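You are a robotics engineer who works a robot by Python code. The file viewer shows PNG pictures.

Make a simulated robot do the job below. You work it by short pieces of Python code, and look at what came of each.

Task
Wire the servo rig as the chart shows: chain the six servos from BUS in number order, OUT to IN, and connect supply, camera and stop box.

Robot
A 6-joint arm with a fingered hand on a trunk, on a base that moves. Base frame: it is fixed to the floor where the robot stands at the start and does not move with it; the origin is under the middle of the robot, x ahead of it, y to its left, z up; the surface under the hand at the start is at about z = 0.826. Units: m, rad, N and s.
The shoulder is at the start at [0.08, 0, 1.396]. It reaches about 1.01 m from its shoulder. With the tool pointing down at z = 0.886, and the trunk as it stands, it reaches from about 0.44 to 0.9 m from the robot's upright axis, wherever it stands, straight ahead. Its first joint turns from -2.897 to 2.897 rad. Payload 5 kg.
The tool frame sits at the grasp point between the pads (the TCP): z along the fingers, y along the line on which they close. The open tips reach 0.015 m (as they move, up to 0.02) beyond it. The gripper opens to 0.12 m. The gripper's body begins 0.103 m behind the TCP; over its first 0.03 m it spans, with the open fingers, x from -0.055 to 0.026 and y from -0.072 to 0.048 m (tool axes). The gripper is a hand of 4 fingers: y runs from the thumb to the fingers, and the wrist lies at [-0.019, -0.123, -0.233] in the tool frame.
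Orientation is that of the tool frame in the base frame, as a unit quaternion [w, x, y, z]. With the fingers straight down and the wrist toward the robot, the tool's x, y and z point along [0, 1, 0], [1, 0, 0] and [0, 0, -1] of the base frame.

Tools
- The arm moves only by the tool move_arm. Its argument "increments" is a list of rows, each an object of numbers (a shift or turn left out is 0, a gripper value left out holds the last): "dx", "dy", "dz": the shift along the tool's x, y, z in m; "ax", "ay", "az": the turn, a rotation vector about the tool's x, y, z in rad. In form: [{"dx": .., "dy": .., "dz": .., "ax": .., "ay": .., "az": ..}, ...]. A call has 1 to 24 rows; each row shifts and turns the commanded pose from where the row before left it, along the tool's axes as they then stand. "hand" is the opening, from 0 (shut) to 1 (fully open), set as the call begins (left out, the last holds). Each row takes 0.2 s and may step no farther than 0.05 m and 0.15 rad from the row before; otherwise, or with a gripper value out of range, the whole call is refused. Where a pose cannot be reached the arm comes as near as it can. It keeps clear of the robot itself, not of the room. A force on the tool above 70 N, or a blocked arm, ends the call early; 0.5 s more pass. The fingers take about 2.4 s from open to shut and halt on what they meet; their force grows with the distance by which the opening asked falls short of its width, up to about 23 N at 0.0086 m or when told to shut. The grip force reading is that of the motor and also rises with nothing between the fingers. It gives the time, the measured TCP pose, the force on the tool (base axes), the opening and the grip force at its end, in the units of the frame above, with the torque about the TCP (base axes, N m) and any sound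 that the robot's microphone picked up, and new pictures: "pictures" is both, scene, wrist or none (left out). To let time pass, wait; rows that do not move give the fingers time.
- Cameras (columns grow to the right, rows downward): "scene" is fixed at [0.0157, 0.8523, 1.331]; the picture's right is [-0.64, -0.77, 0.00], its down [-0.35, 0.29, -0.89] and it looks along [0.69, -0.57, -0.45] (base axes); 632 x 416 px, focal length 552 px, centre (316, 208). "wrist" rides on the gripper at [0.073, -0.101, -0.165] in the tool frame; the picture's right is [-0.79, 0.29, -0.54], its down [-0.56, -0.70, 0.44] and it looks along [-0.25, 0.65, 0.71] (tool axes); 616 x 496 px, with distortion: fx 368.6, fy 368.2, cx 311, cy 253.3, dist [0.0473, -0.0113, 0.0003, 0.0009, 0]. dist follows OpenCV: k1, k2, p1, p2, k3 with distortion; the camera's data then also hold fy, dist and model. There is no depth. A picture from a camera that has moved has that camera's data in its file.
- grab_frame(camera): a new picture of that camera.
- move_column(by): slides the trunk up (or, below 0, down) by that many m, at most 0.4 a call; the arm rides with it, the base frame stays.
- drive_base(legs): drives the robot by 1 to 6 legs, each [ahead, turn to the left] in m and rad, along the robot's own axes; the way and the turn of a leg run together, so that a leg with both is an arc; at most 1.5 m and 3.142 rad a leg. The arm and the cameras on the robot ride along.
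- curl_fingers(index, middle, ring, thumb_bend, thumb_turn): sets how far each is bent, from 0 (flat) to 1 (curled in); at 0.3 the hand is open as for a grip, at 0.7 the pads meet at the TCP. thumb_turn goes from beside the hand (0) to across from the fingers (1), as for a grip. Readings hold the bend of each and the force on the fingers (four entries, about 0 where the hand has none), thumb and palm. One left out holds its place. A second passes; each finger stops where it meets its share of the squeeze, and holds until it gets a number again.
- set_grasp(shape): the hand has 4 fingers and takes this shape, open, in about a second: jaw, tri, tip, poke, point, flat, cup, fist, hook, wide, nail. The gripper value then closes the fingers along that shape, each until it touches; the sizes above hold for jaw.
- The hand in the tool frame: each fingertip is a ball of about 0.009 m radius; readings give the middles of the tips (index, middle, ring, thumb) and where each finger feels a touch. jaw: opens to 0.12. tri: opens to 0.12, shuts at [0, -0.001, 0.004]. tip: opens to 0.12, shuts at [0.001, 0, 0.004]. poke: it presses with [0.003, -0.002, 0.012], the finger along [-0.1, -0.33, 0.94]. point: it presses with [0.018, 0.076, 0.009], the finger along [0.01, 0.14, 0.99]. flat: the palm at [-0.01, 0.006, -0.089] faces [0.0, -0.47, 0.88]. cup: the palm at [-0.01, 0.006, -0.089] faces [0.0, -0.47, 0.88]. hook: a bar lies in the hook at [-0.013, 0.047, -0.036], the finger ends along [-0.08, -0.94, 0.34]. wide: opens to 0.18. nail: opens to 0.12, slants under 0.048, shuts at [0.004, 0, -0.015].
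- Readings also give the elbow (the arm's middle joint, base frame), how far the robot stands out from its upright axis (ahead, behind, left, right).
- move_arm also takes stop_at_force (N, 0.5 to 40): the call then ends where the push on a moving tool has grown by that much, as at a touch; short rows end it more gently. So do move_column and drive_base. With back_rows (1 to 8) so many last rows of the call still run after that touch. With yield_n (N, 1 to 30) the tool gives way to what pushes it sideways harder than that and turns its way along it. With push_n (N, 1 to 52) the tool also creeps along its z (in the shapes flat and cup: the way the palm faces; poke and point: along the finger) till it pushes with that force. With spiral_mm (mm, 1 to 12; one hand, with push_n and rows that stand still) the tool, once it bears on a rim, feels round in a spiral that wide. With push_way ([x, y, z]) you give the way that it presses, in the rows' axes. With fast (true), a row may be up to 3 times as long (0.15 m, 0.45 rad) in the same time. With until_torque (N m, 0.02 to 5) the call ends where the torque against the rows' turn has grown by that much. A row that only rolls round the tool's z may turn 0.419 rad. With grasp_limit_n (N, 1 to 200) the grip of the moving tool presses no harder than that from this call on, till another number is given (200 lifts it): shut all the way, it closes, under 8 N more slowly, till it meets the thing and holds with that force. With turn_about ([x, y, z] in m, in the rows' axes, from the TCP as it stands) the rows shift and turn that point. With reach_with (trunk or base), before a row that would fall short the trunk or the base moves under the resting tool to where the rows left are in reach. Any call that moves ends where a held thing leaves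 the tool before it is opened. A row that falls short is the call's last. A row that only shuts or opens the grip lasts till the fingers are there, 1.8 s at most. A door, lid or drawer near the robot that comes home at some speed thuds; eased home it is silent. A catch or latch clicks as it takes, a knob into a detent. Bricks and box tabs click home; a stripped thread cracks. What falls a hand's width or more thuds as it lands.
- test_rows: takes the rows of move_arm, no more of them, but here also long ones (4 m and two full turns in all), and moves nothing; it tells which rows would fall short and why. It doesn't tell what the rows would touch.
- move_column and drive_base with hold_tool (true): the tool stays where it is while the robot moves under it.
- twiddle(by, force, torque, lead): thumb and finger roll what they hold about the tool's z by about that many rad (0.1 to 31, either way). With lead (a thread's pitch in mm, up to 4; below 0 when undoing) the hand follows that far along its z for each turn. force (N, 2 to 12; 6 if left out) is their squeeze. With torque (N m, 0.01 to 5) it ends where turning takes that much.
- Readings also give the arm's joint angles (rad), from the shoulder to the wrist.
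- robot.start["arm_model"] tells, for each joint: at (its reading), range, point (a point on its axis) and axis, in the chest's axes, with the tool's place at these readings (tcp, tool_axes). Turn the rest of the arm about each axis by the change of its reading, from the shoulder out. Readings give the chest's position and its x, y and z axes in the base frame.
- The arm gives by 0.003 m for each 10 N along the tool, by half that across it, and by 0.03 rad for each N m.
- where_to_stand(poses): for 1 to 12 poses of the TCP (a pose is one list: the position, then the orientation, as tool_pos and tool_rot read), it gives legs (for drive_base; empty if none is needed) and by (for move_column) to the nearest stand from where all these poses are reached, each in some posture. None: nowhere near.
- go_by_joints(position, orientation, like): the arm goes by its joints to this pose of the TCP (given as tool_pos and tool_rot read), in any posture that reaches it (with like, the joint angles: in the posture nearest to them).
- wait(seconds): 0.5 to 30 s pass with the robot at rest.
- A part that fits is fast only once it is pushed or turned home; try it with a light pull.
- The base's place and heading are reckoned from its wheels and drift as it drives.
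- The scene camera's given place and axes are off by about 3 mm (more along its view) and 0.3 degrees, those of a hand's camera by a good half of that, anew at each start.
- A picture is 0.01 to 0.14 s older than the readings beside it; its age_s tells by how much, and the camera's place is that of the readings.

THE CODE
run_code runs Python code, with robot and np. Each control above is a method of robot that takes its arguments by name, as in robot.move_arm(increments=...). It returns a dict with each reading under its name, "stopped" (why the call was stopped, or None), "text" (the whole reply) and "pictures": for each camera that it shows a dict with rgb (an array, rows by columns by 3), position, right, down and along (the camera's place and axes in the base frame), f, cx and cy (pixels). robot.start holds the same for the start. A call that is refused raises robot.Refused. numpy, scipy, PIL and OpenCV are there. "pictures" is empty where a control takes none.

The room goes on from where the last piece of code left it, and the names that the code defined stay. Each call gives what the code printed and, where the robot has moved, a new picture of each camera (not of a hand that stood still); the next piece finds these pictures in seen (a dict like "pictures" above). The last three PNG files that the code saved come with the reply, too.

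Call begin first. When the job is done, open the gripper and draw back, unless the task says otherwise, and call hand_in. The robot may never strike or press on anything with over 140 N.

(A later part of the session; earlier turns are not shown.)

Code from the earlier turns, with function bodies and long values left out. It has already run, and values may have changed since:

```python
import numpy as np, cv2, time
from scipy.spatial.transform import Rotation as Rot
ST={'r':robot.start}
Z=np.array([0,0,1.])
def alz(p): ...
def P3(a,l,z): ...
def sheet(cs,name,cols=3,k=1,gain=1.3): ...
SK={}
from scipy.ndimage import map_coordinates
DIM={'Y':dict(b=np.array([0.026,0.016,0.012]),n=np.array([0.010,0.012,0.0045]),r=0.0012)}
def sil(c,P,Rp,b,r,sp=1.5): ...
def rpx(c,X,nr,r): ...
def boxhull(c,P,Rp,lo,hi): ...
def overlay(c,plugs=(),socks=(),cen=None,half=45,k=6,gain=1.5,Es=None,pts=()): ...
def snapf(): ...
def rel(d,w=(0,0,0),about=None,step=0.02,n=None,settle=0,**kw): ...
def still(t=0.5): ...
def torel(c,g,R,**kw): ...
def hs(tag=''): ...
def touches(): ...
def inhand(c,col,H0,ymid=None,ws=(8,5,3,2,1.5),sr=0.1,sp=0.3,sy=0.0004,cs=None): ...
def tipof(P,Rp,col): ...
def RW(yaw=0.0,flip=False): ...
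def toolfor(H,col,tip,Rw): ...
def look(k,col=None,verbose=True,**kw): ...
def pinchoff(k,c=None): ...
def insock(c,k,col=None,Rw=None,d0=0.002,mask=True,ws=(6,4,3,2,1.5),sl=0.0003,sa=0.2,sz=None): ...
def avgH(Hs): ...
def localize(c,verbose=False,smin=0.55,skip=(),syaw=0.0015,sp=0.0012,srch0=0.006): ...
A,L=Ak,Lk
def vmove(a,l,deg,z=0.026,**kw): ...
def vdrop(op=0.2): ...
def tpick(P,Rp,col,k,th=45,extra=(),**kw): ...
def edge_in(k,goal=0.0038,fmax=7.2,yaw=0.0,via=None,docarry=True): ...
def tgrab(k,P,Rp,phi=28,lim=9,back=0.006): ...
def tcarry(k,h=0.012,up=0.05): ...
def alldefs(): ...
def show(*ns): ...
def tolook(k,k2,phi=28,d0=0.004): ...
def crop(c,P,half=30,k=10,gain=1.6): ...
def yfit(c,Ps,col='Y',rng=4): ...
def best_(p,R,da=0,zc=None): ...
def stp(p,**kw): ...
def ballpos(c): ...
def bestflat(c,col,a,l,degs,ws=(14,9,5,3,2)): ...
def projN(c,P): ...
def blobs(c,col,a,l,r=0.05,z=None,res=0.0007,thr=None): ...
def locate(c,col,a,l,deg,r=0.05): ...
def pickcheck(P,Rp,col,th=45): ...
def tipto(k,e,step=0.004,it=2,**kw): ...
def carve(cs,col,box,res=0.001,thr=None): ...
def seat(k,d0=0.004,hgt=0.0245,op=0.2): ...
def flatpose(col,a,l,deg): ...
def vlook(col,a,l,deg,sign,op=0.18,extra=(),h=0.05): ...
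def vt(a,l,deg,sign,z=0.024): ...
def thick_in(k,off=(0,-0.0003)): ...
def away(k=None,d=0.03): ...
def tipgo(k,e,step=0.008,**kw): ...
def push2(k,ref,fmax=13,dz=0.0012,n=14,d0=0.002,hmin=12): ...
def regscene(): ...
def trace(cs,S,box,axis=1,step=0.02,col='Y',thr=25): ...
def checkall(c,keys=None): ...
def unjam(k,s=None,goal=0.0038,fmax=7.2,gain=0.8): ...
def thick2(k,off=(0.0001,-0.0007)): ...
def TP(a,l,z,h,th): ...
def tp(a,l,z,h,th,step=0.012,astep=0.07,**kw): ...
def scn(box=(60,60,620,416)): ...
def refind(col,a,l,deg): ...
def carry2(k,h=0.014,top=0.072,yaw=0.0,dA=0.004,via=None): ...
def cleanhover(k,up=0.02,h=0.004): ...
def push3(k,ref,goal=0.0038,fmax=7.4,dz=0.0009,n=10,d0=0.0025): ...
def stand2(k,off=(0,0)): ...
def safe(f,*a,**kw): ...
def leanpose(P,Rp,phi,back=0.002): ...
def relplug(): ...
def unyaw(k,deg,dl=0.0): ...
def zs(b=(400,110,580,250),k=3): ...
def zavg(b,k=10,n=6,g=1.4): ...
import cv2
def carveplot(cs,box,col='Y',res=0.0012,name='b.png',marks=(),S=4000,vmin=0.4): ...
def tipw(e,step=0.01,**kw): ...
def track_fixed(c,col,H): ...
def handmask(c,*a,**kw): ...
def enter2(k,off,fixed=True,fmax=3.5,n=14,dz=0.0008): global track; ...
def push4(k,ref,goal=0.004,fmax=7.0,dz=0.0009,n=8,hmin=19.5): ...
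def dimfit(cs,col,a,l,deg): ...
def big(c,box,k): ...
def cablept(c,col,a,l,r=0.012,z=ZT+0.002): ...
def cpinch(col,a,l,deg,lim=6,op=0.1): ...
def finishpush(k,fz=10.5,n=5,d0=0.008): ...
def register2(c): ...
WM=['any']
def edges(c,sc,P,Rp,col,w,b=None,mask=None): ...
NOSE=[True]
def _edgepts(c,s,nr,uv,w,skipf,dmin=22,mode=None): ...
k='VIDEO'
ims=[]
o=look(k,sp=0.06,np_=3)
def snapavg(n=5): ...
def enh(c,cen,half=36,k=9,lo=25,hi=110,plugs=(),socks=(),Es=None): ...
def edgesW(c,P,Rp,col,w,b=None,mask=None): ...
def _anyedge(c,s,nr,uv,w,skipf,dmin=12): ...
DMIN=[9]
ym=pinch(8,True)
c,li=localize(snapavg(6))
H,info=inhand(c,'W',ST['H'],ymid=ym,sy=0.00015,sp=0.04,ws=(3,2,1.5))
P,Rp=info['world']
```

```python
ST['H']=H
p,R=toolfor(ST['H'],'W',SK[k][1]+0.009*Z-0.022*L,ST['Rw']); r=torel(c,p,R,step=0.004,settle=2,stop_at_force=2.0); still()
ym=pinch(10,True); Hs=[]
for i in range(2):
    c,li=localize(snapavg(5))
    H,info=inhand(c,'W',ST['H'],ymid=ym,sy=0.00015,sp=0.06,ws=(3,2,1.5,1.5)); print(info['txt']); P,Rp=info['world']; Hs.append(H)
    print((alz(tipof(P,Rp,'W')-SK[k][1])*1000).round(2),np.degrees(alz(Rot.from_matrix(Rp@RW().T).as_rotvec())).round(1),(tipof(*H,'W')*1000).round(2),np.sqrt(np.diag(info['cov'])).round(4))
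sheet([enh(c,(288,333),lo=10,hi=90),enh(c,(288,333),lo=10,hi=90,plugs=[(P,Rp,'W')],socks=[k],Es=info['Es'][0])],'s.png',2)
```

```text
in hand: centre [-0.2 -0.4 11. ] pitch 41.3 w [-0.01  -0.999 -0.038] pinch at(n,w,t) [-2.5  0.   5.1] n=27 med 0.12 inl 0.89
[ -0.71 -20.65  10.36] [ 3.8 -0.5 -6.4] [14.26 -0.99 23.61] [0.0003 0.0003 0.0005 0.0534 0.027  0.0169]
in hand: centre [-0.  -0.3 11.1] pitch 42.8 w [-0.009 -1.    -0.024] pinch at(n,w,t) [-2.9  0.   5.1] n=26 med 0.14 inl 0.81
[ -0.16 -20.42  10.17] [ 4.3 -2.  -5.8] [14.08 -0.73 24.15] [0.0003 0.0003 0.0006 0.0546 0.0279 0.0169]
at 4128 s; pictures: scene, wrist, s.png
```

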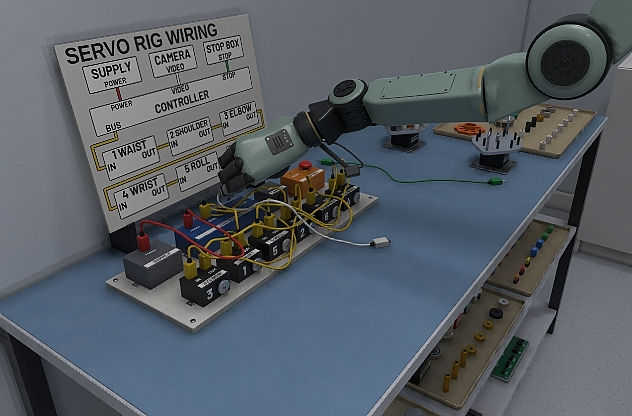

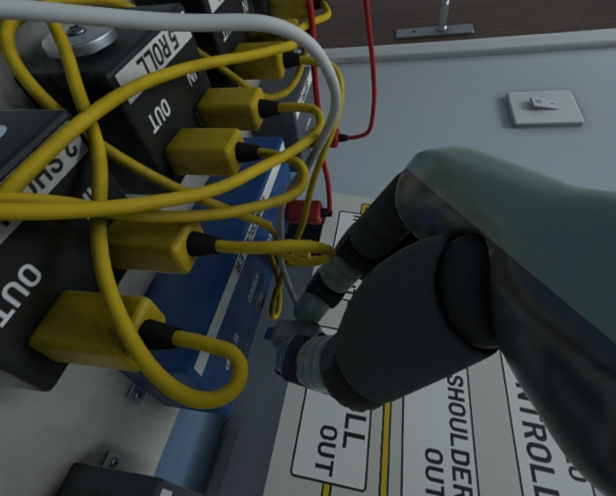

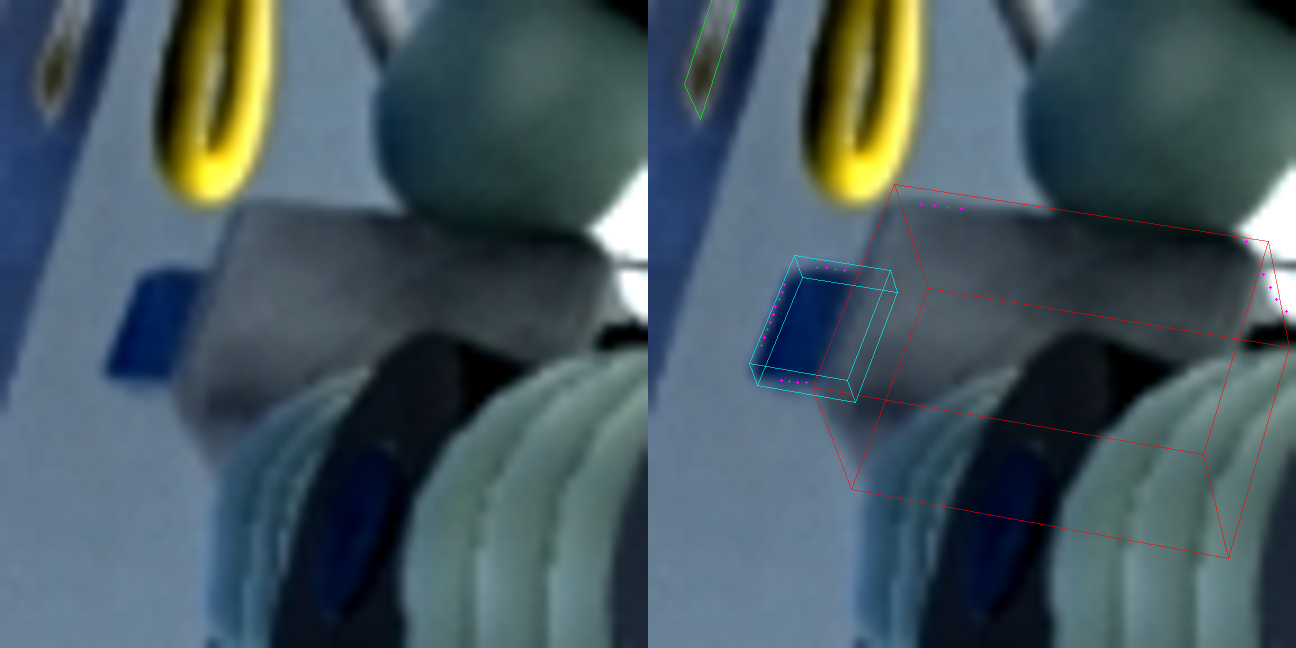

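```python
_edgepts0=_edgepts if '_edgepts0' not in globals() else _edgepts0
def _edgepts(c,s,nr,uv,w,skipf,dmin=22,mode=None):
    if (mode or WM[0])=='free': return _anyedge(c,s,nr,uv,w,lambda k: not(3<uv[k,0]<612 and 3<uv[k,1]<492) or skipf(k),dmin=DMIN[0])
    return _edgepts0(c,s,nr,uv,w,skipf,dmin,mode)
WM[0]='free'; DMIN[0]=5
Hs=[]
for i in range(3):
    c,li=localize(snapavg(6))
    H,info=inhand(c,'W',ST['H'],ymid=ym,sy=0.00015,sp=0.06,ws=(2,1.5,1.5,1.2)); print(info['txt']); P,Rp=info['world']; Hs.append(H)
    print((alz(tipof(P,Rp,'W')-SK[k][1])*1000).round(2),np.degrees(alz(Rot.from_matrix(Rp@RW().T).as_rotvec())).round(1),(tipof(*H,'W')*1000).round(2),np.sqrt(np.diag(info['cov'])).round(4))
sheet([enh(c,(288,333),lo=10,hi=90),enh(c,(288,333),lo=10,hi=90,plugs=[(P,Rp,'W')],socks=[k],Es=info['Es'][0])],'s.png',2); print(ym)
```

```text
in hand: centre [ 0.   0.3 11.7] pitch 44.1 w [-0.108 -0.993  0.049] pinch at(n,w,t) [-3.4  0.   5.5] n=40 med 0.15 inl 1.00
[  0.73 -20.28   9.81] [ 2.9 -3.6  1. ] [13.8  -0.55 25.06] [0.0002 0.0003 0.0005 0.0393 0.0218 0.0144]
in hand: centre [-0.   0.3 11.8] pitch 44.0 w [-0.114 -0.992  0.054] pinch at(n,w,t) [-3.4  0.   5.5] n=40 med 0.18 inl 1.00
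[  0.76 -20.26   9.8 ] [ 2.8 -3.4  1.4] [13.79 -0.52 25.1 ] [0.0002 0.0003 0.0005 0.0391 0.0221 0.0144]
in hand: centre [ 0.   0.3 11.7] pitch 44.0 w [-0.108 -0.993  0.049] pinch at(n,w,t) [-3.4  0.   5.5] n=40 med 0.18 inl 1.00
[  0.7  -20.29   9.82] [ 2.8 -3.4  1. ] [13.81 -0.56 25.03] [0.0002 0.0003 0.0005 0.0395 0.0221 0.0145]
[ 0.0014 -0.0002  0.0054]
at 4128 s; pictures: s.png
```

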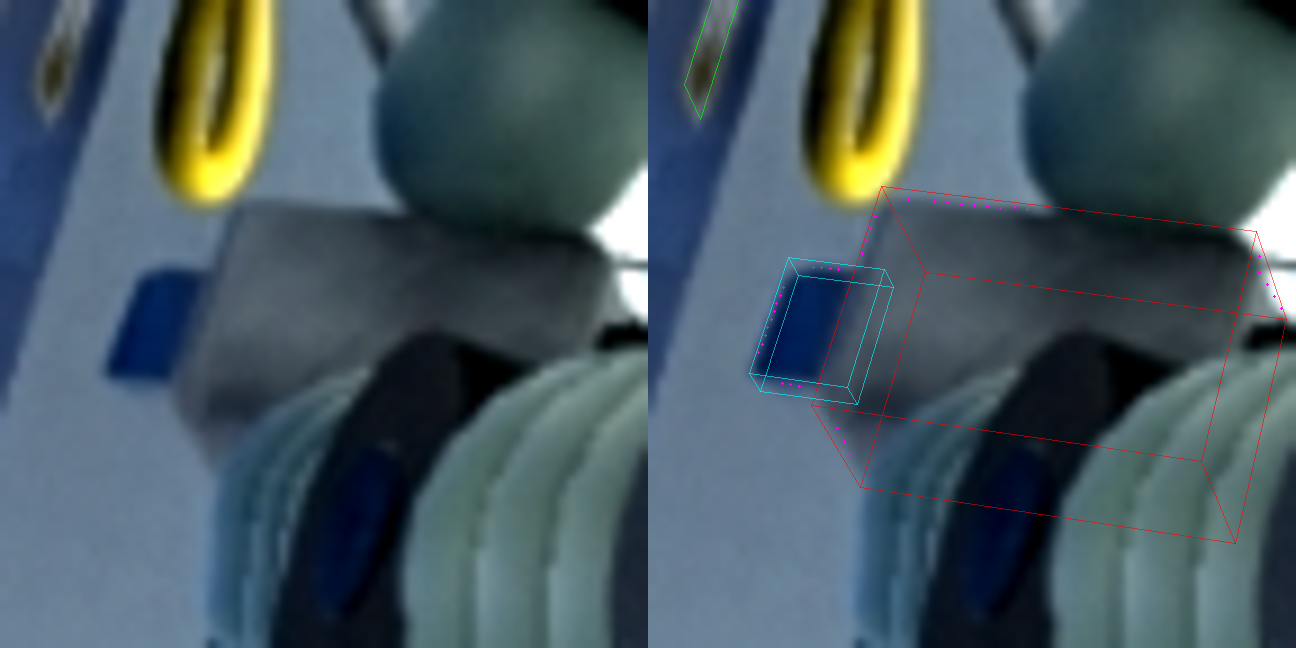

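```python
Hm=avgH(Hs); tipH=tipof(*Hm,'W')
Rm=avgH([Hm,ST['H'],(Hm[0],Hm[1])])[1]
ST['H']=(tipH-Rm[:,0]*(0.0125+0.0067),Rm)
def totip(k,e,it=3,tol=0.0003,Rw=None):
    col=ST['col']; Rw=ST['Rw'] if Rw is None else Rw
    for i in range(it+1):
        c,li=localize(snapavg(2),skip=(k,)); p,R=toolfor(ST['H'],col,SK[k][1]+P3(*e),Rw); p0,R0=c['tool']
        err=alz(p0+R0@tipof(*ST['H'],col)-SK[k][1])-e
        if i==it or (i and np.hypot(*err[:2])<tol and abs(err[2])<0.0007): break
        if i==0: r=torel(c,p,R,step=0.004,settle=2,stop_at_force=2.0)
        else: r=rel(-P3(*err)*0.9,n=2,settle=2)
        if r['stopped']: print('stopped'); break
    F=still(); print('tip',((err+e)*1000).round(2),'F',alz(F).round(1),'lm',li['n']); return c
def showW(c,k,cen=(278,333),half=30,kk=10,lo=10,hi=90):
    p0,R0=c['tool']; return enh(c,cen,half=half,k=kk,lo=lo,hi=hi,plugs=[(p0+R0@ST['H'][0],R0@ST['H'][1],ST['col'])],socks=[k])
c=totip(k,np.array([0,0,0.007]),it=1)
c=totip(k,np.array([0,0,0.002]))
c,li=localize(snapavg(6),skip=(k,))
sheet([enh(c,(278,333),half=30,k=10,lo=10,hi=90),showW(c,k)],'s.png',2)
```

```text
tip [ 0.79 -0.25  6.86] F [-0.2  0.2 -0. ] lm 8
tip [-0.23 -0.18  1.51] F [-0.1 -0.1  0.2] lm 7
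at 4132 s; pictures: scene, wrist, s.png
```

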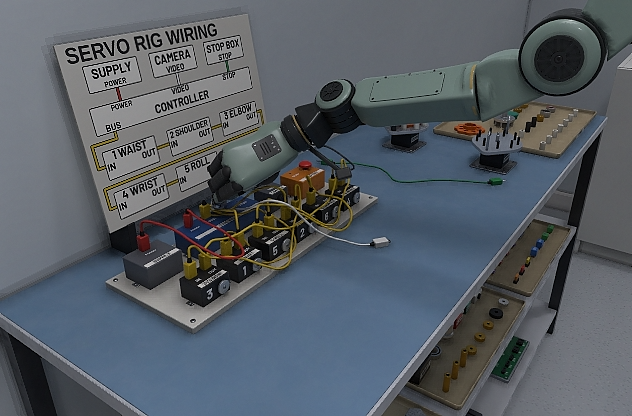

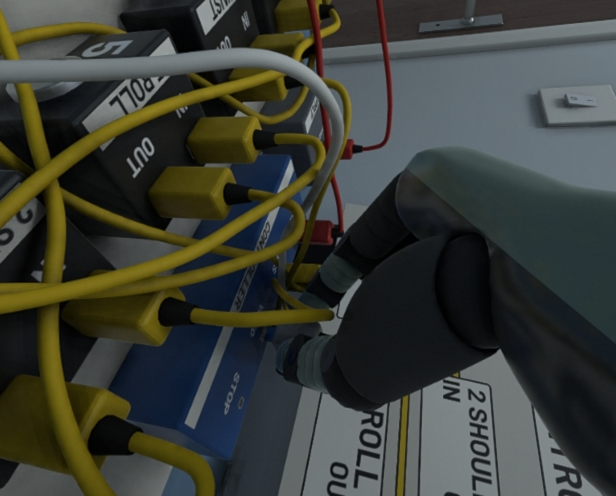

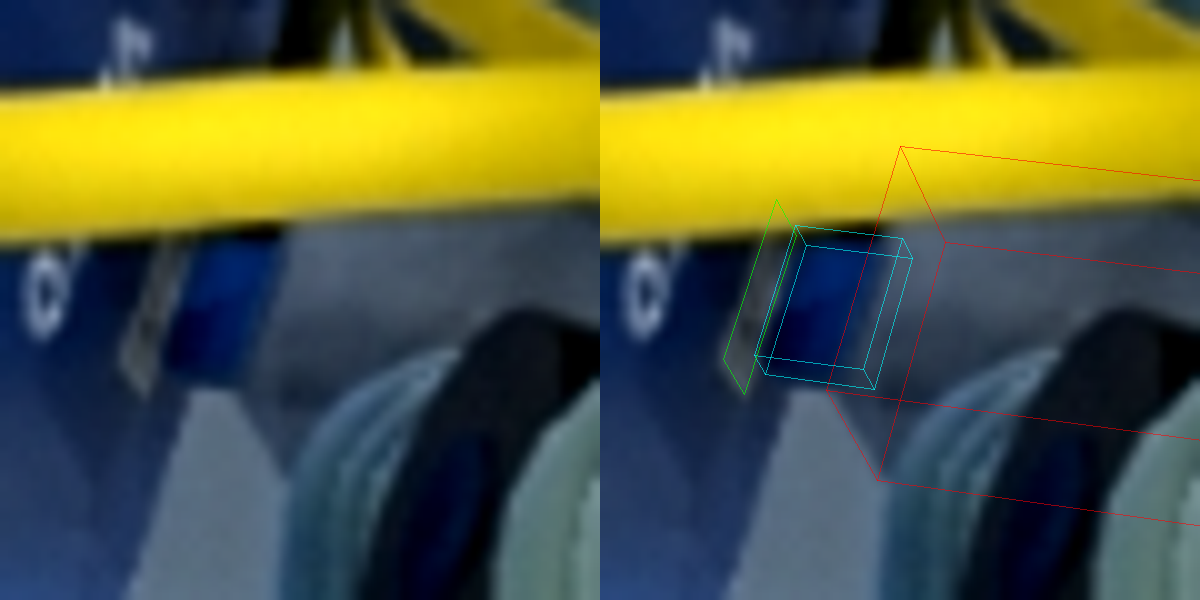

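```python
def descW(k,off=(0,0),n=8,dz=0.0008,fmax=2.5,rim=1.2,goal=-0.003):
    ims=[]; col=ST['col']
    for i in range(n+1):
        F=still(); c,li=localize(snapavg(3),skip=(k,)); p0,R0=c['tool']; e=alz(p0+R0@tipof(*ST['H'],col)-SK[k][1])
        print('  tip',(e*1000).round(2),'F',alz(F).round(1),'ff',ST['r']['finger forces'][0],ST['r']['finger forces'][4],'lm',li['n']); ims.append(showW(c,k,half=24,cen=(274,335)))
        if touches()[0] is None: print('lost'); break
        if i==n or F[2]>fmax or (F[2]>rim and e[2]>-0.0012) or e[2]<goal: break
        d=(np.array(off)-e[:2])*(0.7 if F[2]<0.8 else 0.3)
        rel(P3(d[0],d[1],-dz),n=2,settle=1)
    return c,e,F,ims
c,e,F,ims=descW(k,off=(0,0.0002))
sheet(ims[-8:],'s.png',4)
```

```text
tip [-0.43 -0.18  1.42] F [ 0.5 -0.   0.2] ff 4.8 4.9 lm 7
  tip [-0.38  0.82  0.4 ] F [ 0.4 -0.  -0. ] ff 4.9 4.9 lm 7
  tip [-0.31  0.83  0.42] F [ 0.2 -0.4  0. ] ff 4.9 5.0 lm 7
  tip [ 0.06  0.06 -0.2 ] F [-0.4  0.1  1.4] ff 5.1 4.9 lm 6
at 4136 s; pictures: scene, wrist, s.png
```

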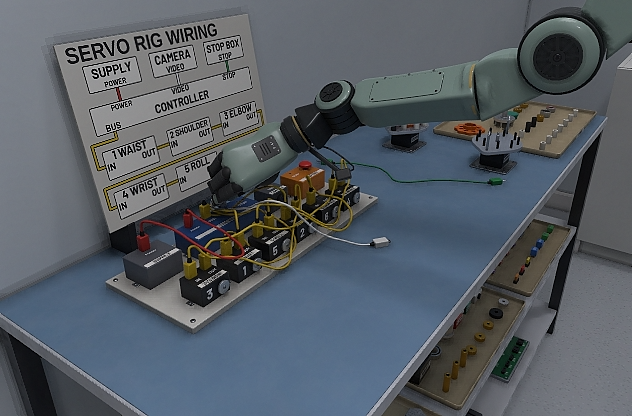

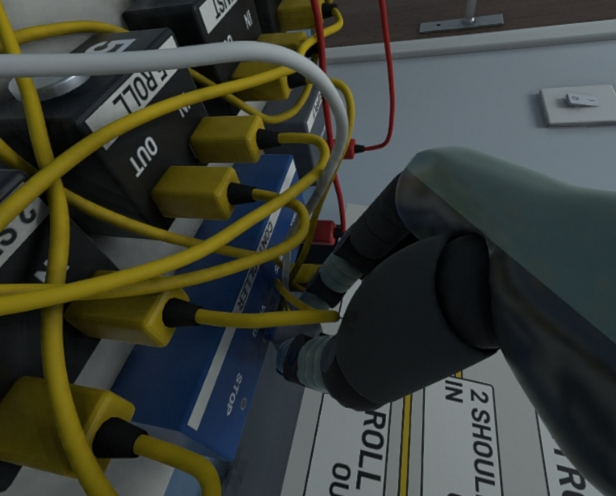

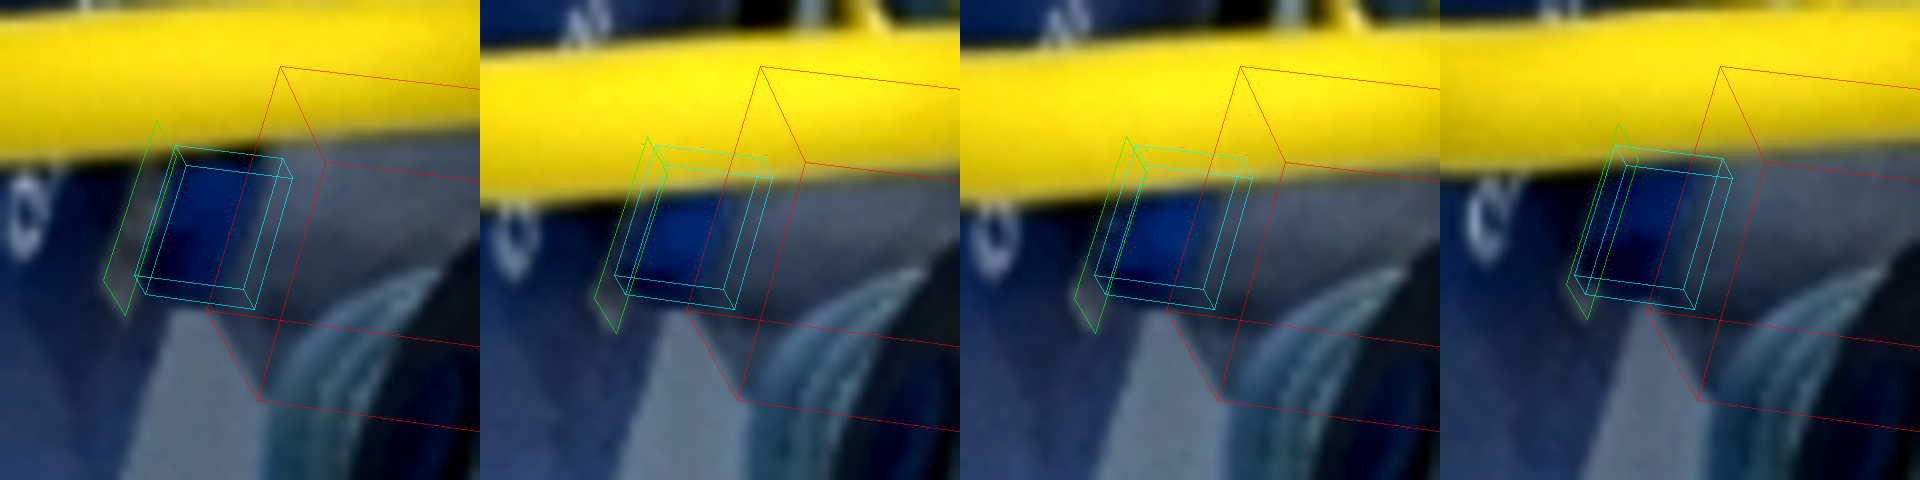

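```python
c,li=localize(snapavg(10),skip=(k,))
sheet([enh(c,(270,336),half=16,k=20,lo=5,hi=65),showW(c,k,cen=(270,336),half=16,kk=20,lo=5,hi=65)],'s.png',2)
print(alz(still()).round(1),touches())
```

```text
[-1.  -0.1  1.3] [[0.0006, 0.0083, 0.0059], None, None, [0.0004, -0.0067, 0.0052]]
at 4136 s; pictures: scene, wrist, s.png
```

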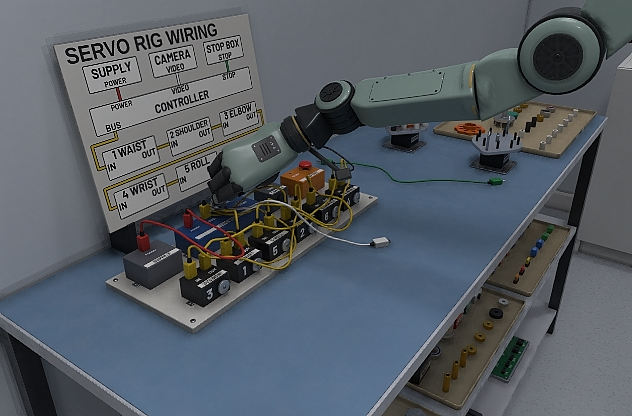

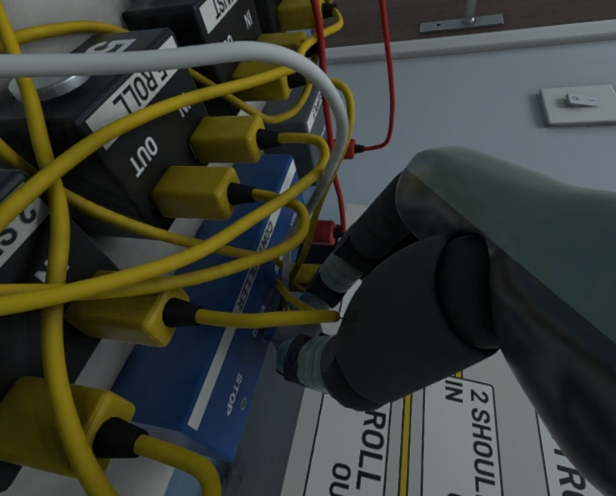

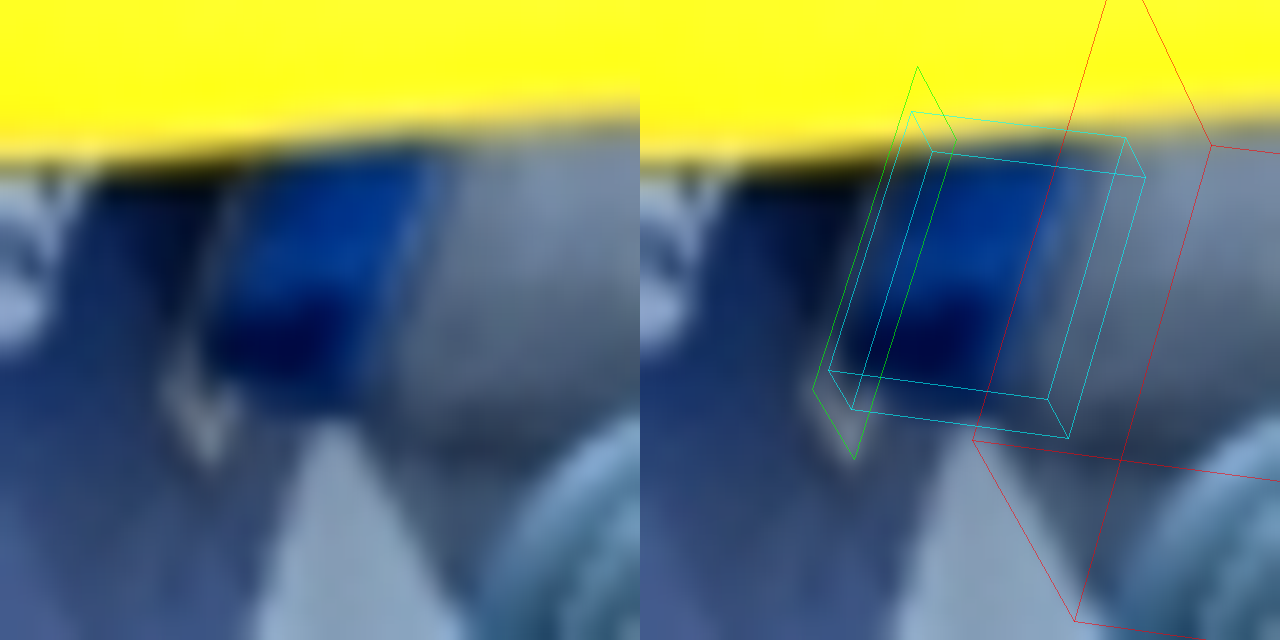

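```python
rel(0.0013*Z,n=2,settle=1)
c=totip(k,np.array([-0.0007,-0.0004,0.0012]),it=3,tol=0.00025)
c,e,F,ims=descW(k,off=(-0.0007,-0.0004))
sheet(ims[-8:],'s.png',4)
```

```text
tip [-0.45 -0.61  1.73] F [ 0.3  0.4 -0.1] lm 8
  tip [-0.42 -0.66  1.74] F [ 0.2  0.2 -0.3] ff 4.9 4.9 lm 8
  tip [-0.43 -0.64  1.73] F [ 0.  -0.1 -0.1] ff 4.8 4.9 lm 8
  tip [-0.97  0.14  0.77] F [-0.  -0.1  0.2] ff 4.8 4.9 lm 7
  tip [-1.69 -0.35 -0.15] F [-0.1  0.3  0.4] ff 4.9 4.9 lm 8
  tip [-0.56 -0.61 -0.78] F [ 0.2 -0.2  1.4] ff 4.8 4.7 lm 8
at 4146 s; pictures: scene, wrist, s.png
```

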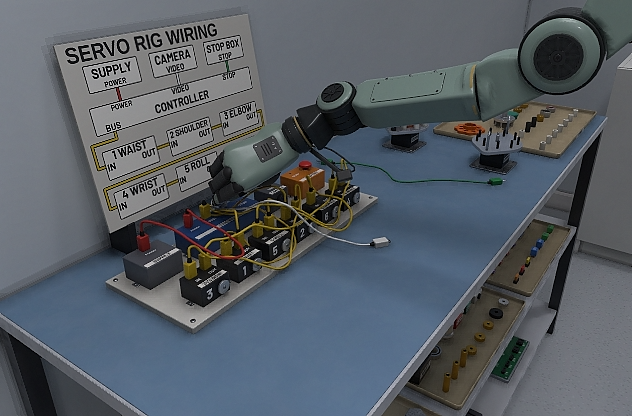

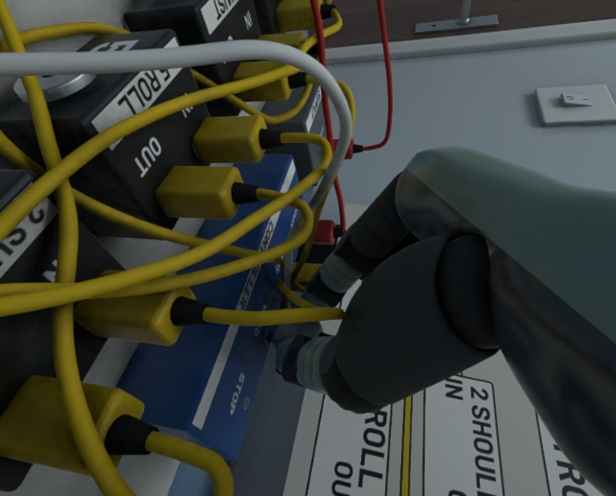

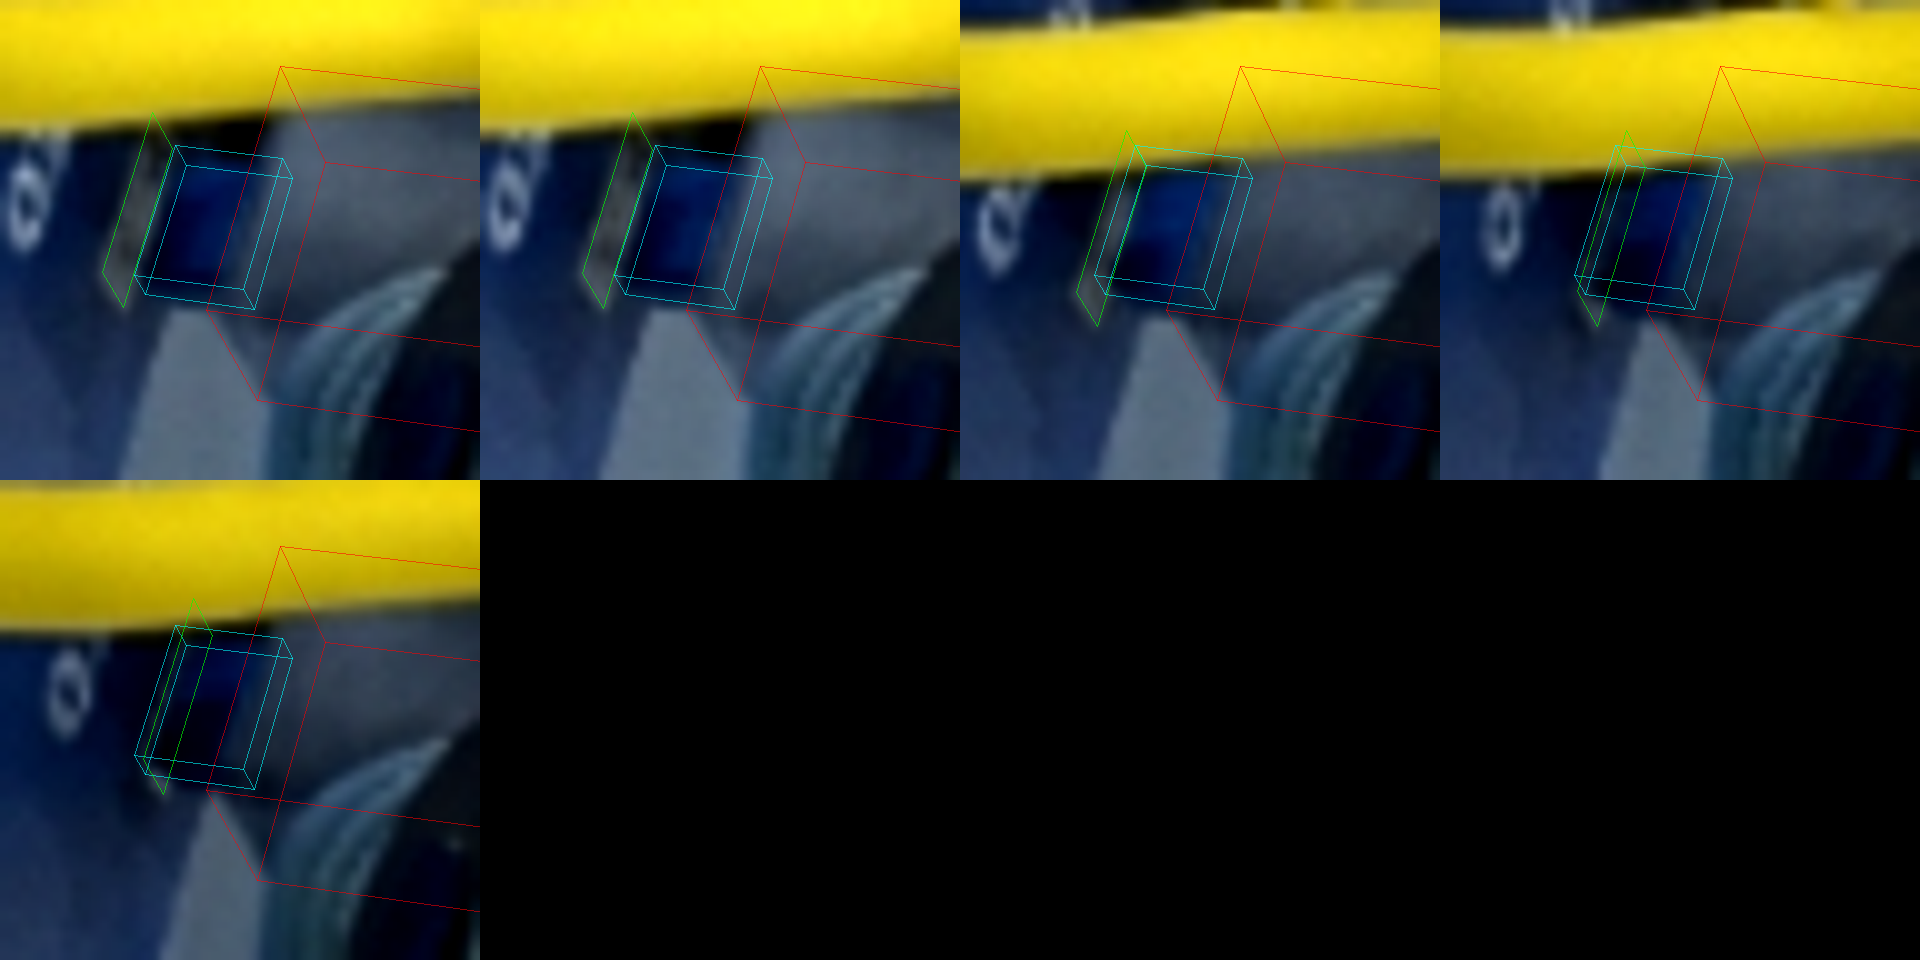

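```python
c,li=localize(snapavg(8),skip=(k,)); ims0=[enh(c,(270,336),half=16,k=20,lo=5,hi=65)]
c,e,F,ims=descW(k,off=(-0.0005,-0.0003),n=2,rim=9,fmax=3)
c,li=localize(snapavg(8),skip=(k,))
sheet(ims0+[enh(c,(270,336),half=16,k=20,lo=5,hi=65),showW(c,k,cen=(270,336),half=16,kk=20,lo=5,hi=65)],'s.png',3)
```

```text
tip [-0.55 -0.61 -0.77] F [-0.   0.1  1.9] ff 4.9 4.6 lm 8
  tip [-0.9  -0.48 -1.69] F [-0.1  0.4  1.6] ff 5.0 4.5 lm 7
  tip [-1.19 -0.14 -2.14] F [-0.8  0.5  2.7] ff 8.0 7.5 lm 6
at 4149 s; pictures: scene, wrist, s.png
```

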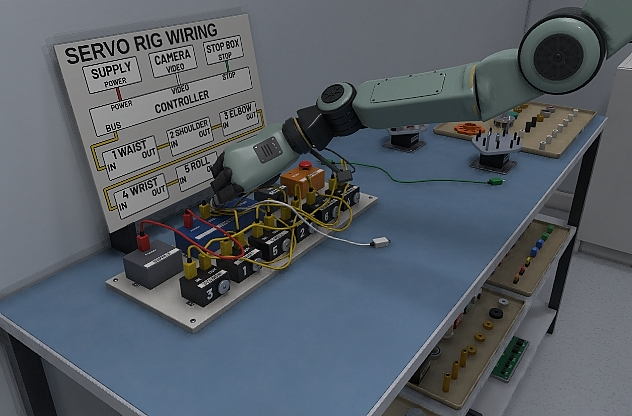

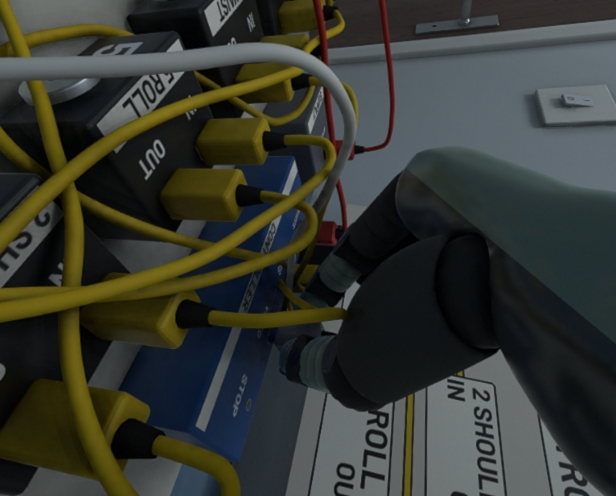

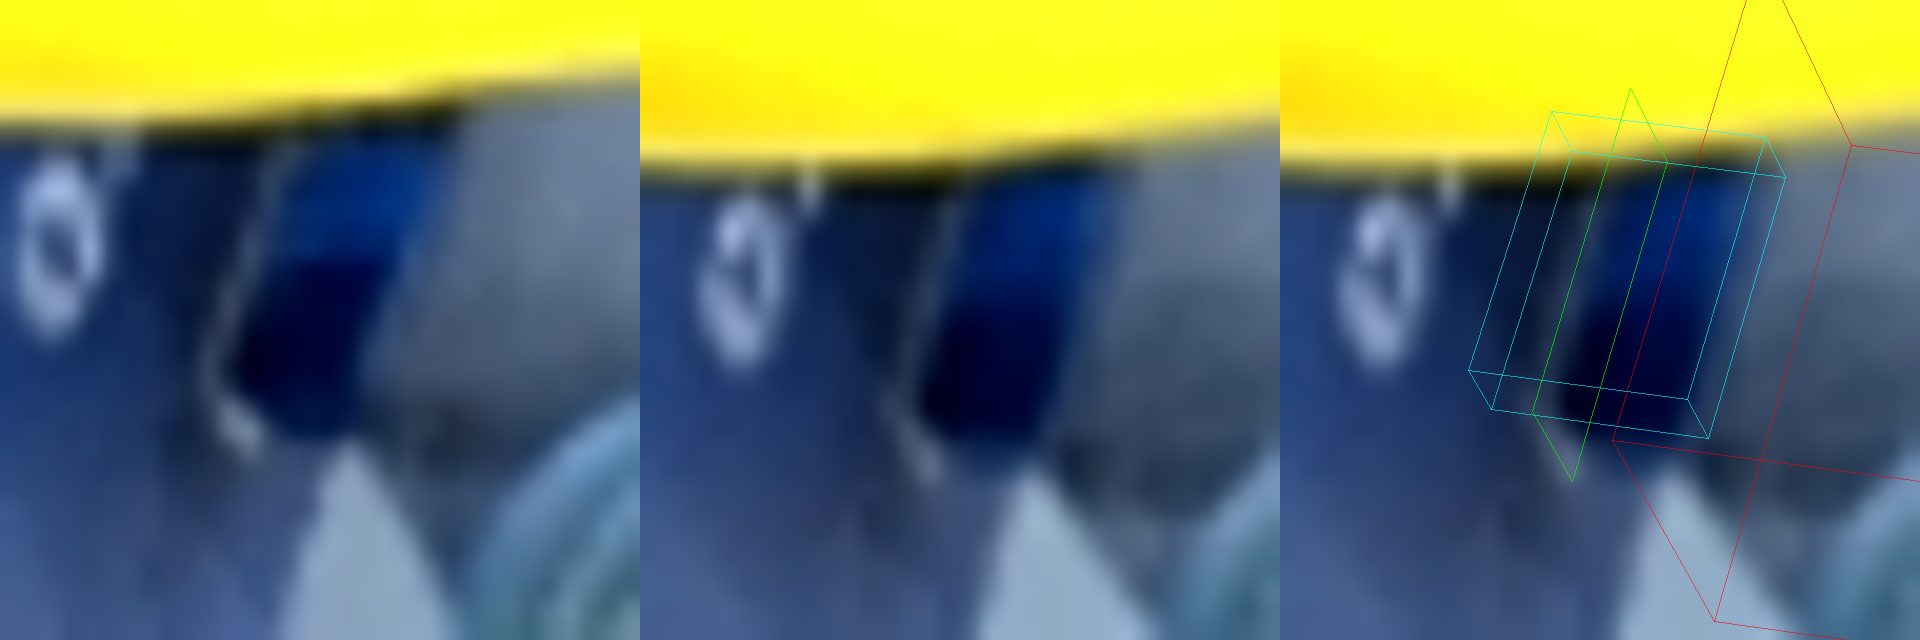

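```python
show('pinchoff'); show('handmask')
pinch(8,True); e,c=pinchoff(k); print(e, alz(still()).round(1), ST['r']['finger forces'], touches())
c,li=localize(snapavg(8),skip=(k,)); NOSE[0]=False
P,Rp,info=insock(c,k,d0=0.0006,sa=0.06,sz=0.08,ws=(3,2,1.5)); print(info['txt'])
sheet([enh(c,(290,335),lo=5,hi=75),enh(c,(290,335),lo=5,hi=75,plugs=[(P,Rp,'W')],socks=[k],Es=info['Es'][0]),zavg((200,170,260,230),10)],'s.png',3)
```

```text
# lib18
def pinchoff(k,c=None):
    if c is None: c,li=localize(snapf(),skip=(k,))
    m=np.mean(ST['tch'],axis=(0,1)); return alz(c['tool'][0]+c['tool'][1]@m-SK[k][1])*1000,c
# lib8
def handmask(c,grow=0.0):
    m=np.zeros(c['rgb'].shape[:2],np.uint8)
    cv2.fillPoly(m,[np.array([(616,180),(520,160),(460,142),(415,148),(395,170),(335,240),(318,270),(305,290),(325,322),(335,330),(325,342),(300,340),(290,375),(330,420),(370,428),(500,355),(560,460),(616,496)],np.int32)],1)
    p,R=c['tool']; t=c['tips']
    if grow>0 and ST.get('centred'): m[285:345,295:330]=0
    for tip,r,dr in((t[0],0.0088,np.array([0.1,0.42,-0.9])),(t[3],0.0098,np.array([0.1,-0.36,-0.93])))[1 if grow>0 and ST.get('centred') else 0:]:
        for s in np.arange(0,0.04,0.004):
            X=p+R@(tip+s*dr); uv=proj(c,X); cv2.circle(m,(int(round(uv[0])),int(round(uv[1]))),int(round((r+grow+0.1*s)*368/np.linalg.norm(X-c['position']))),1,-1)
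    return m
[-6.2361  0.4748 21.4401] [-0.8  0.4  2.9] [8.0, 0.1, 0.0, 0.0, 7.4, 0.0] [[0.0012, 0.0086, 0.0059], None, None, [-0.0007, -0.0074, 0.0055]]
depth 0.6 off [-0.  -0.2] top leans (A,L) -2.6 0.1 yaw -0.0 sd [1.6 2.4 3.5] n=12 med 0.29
at 4152 s; pictures: scene, wrist, s.png
```

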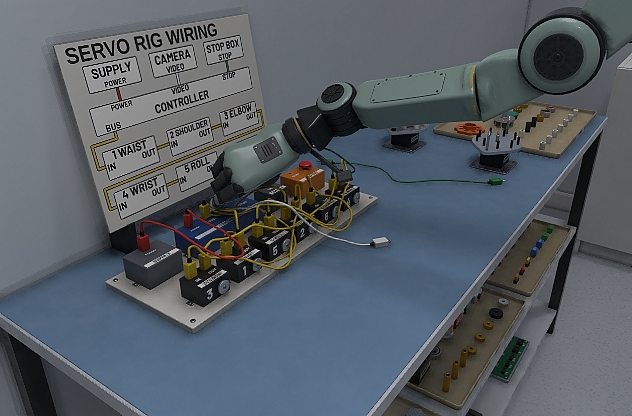

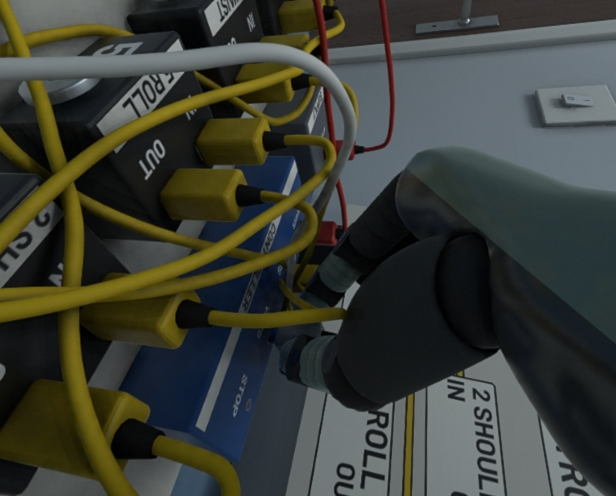

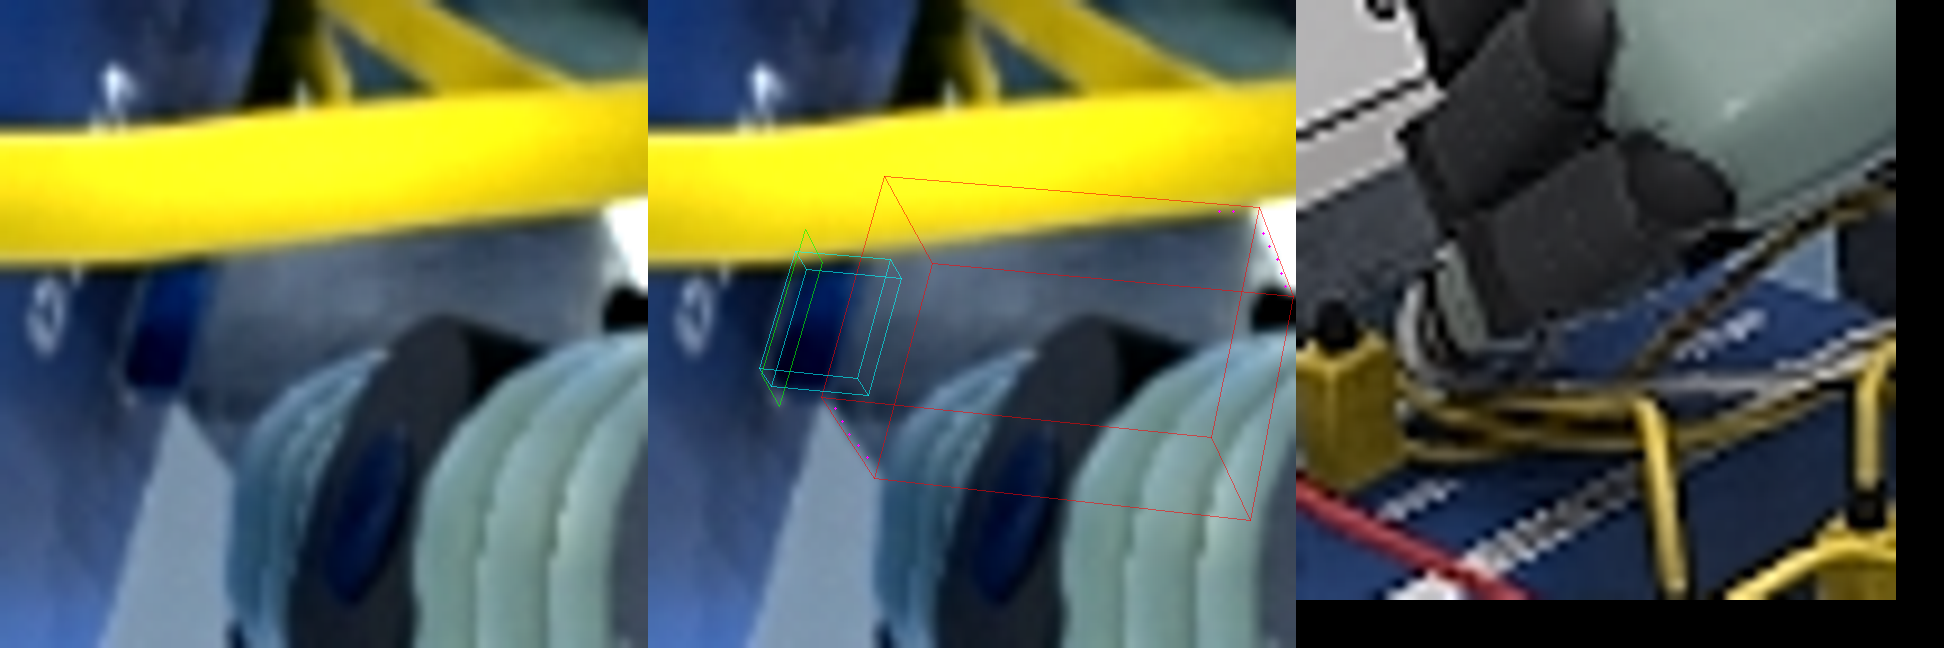

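```python
def pushW(k,ref,goal=0.003,fmax=6.0,dz=0.0008,n=6,d0=0.0006,hmin=17.5,cen=(285,337),lo=5,hi=75):
    ims=[]; pinch(3,True); e,c=pinchoff(k); F=still(); snap=False
    for i in range(n):
        ST['heard']=[]; lat=np.clip((np.array(ref)-e[:2])*0.0005,-0.0008,0.0008); down=-dz if F[2]<fmax else 0
        rel(P3(lat[0],lat[1],down),n=3,settle=1); F=still(); pinch(3,True); c,li=localize(snapavg(4),skip=(k,)); e,c=pinchoff(k,c)
        P,Rp,info=insock(c,k,d0=d0,sa=0.04,sz=0.06,ws=(3,2,1.5)); x=info['x']
        if info['n']>6: d0=x[0]
        ims.append(enh(c,cen,half=30,k=8,lo=lo,hi=hi,plugs=[(P,Rp,ST['col'])],socks=[k])); r=ST['r']
        print('  pinch',e.round(1),'F',alz(F).round(1),'ff',r['finger forces'][0],r['finger forces'][4],'w',r['gripper_width'],'depth %.1f lean %.0f %.0f yaw %.0f n %d'%(d0*1000,np.degrees(x[4]),-np.degrees(x[3]),np.degrees(x[5]),info['n']),ST['heard'])
        snap=snap or any('snap' in h for h in ST['heard'])
        if snap or d0>goal or F[2]>fmax+0.3 or e[2]<hmin: break
    return d0,snap,ims
d0,snap,ims=pushW(k,(-5.3,0.0))
sheet(ims,'s.png',4)
```

```text
pinch [-6.1  0.7 20.4] F [-1.4  0.9  5.2] ff 8.5 7.7 w 0.0078 depth 0.5 lean -1 0 yaw 1 n 13 []
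  pinch [-6.3  0.8 20.5] F [-1.7  1.2  4.8] ff 8.4 7.8 w 0.0078 depth 0.5 lean -1 0 yaw 0 n 13 []
  pinch [-5.3  0.9 20.5] F [-2.8  1.7  6.5] ff 8.9 7.9 w 0.0078 depth 0.6 lean -1 0 yaw 1 n 13 []
at 4160 s; pictures: scene, wrist, s.png
```

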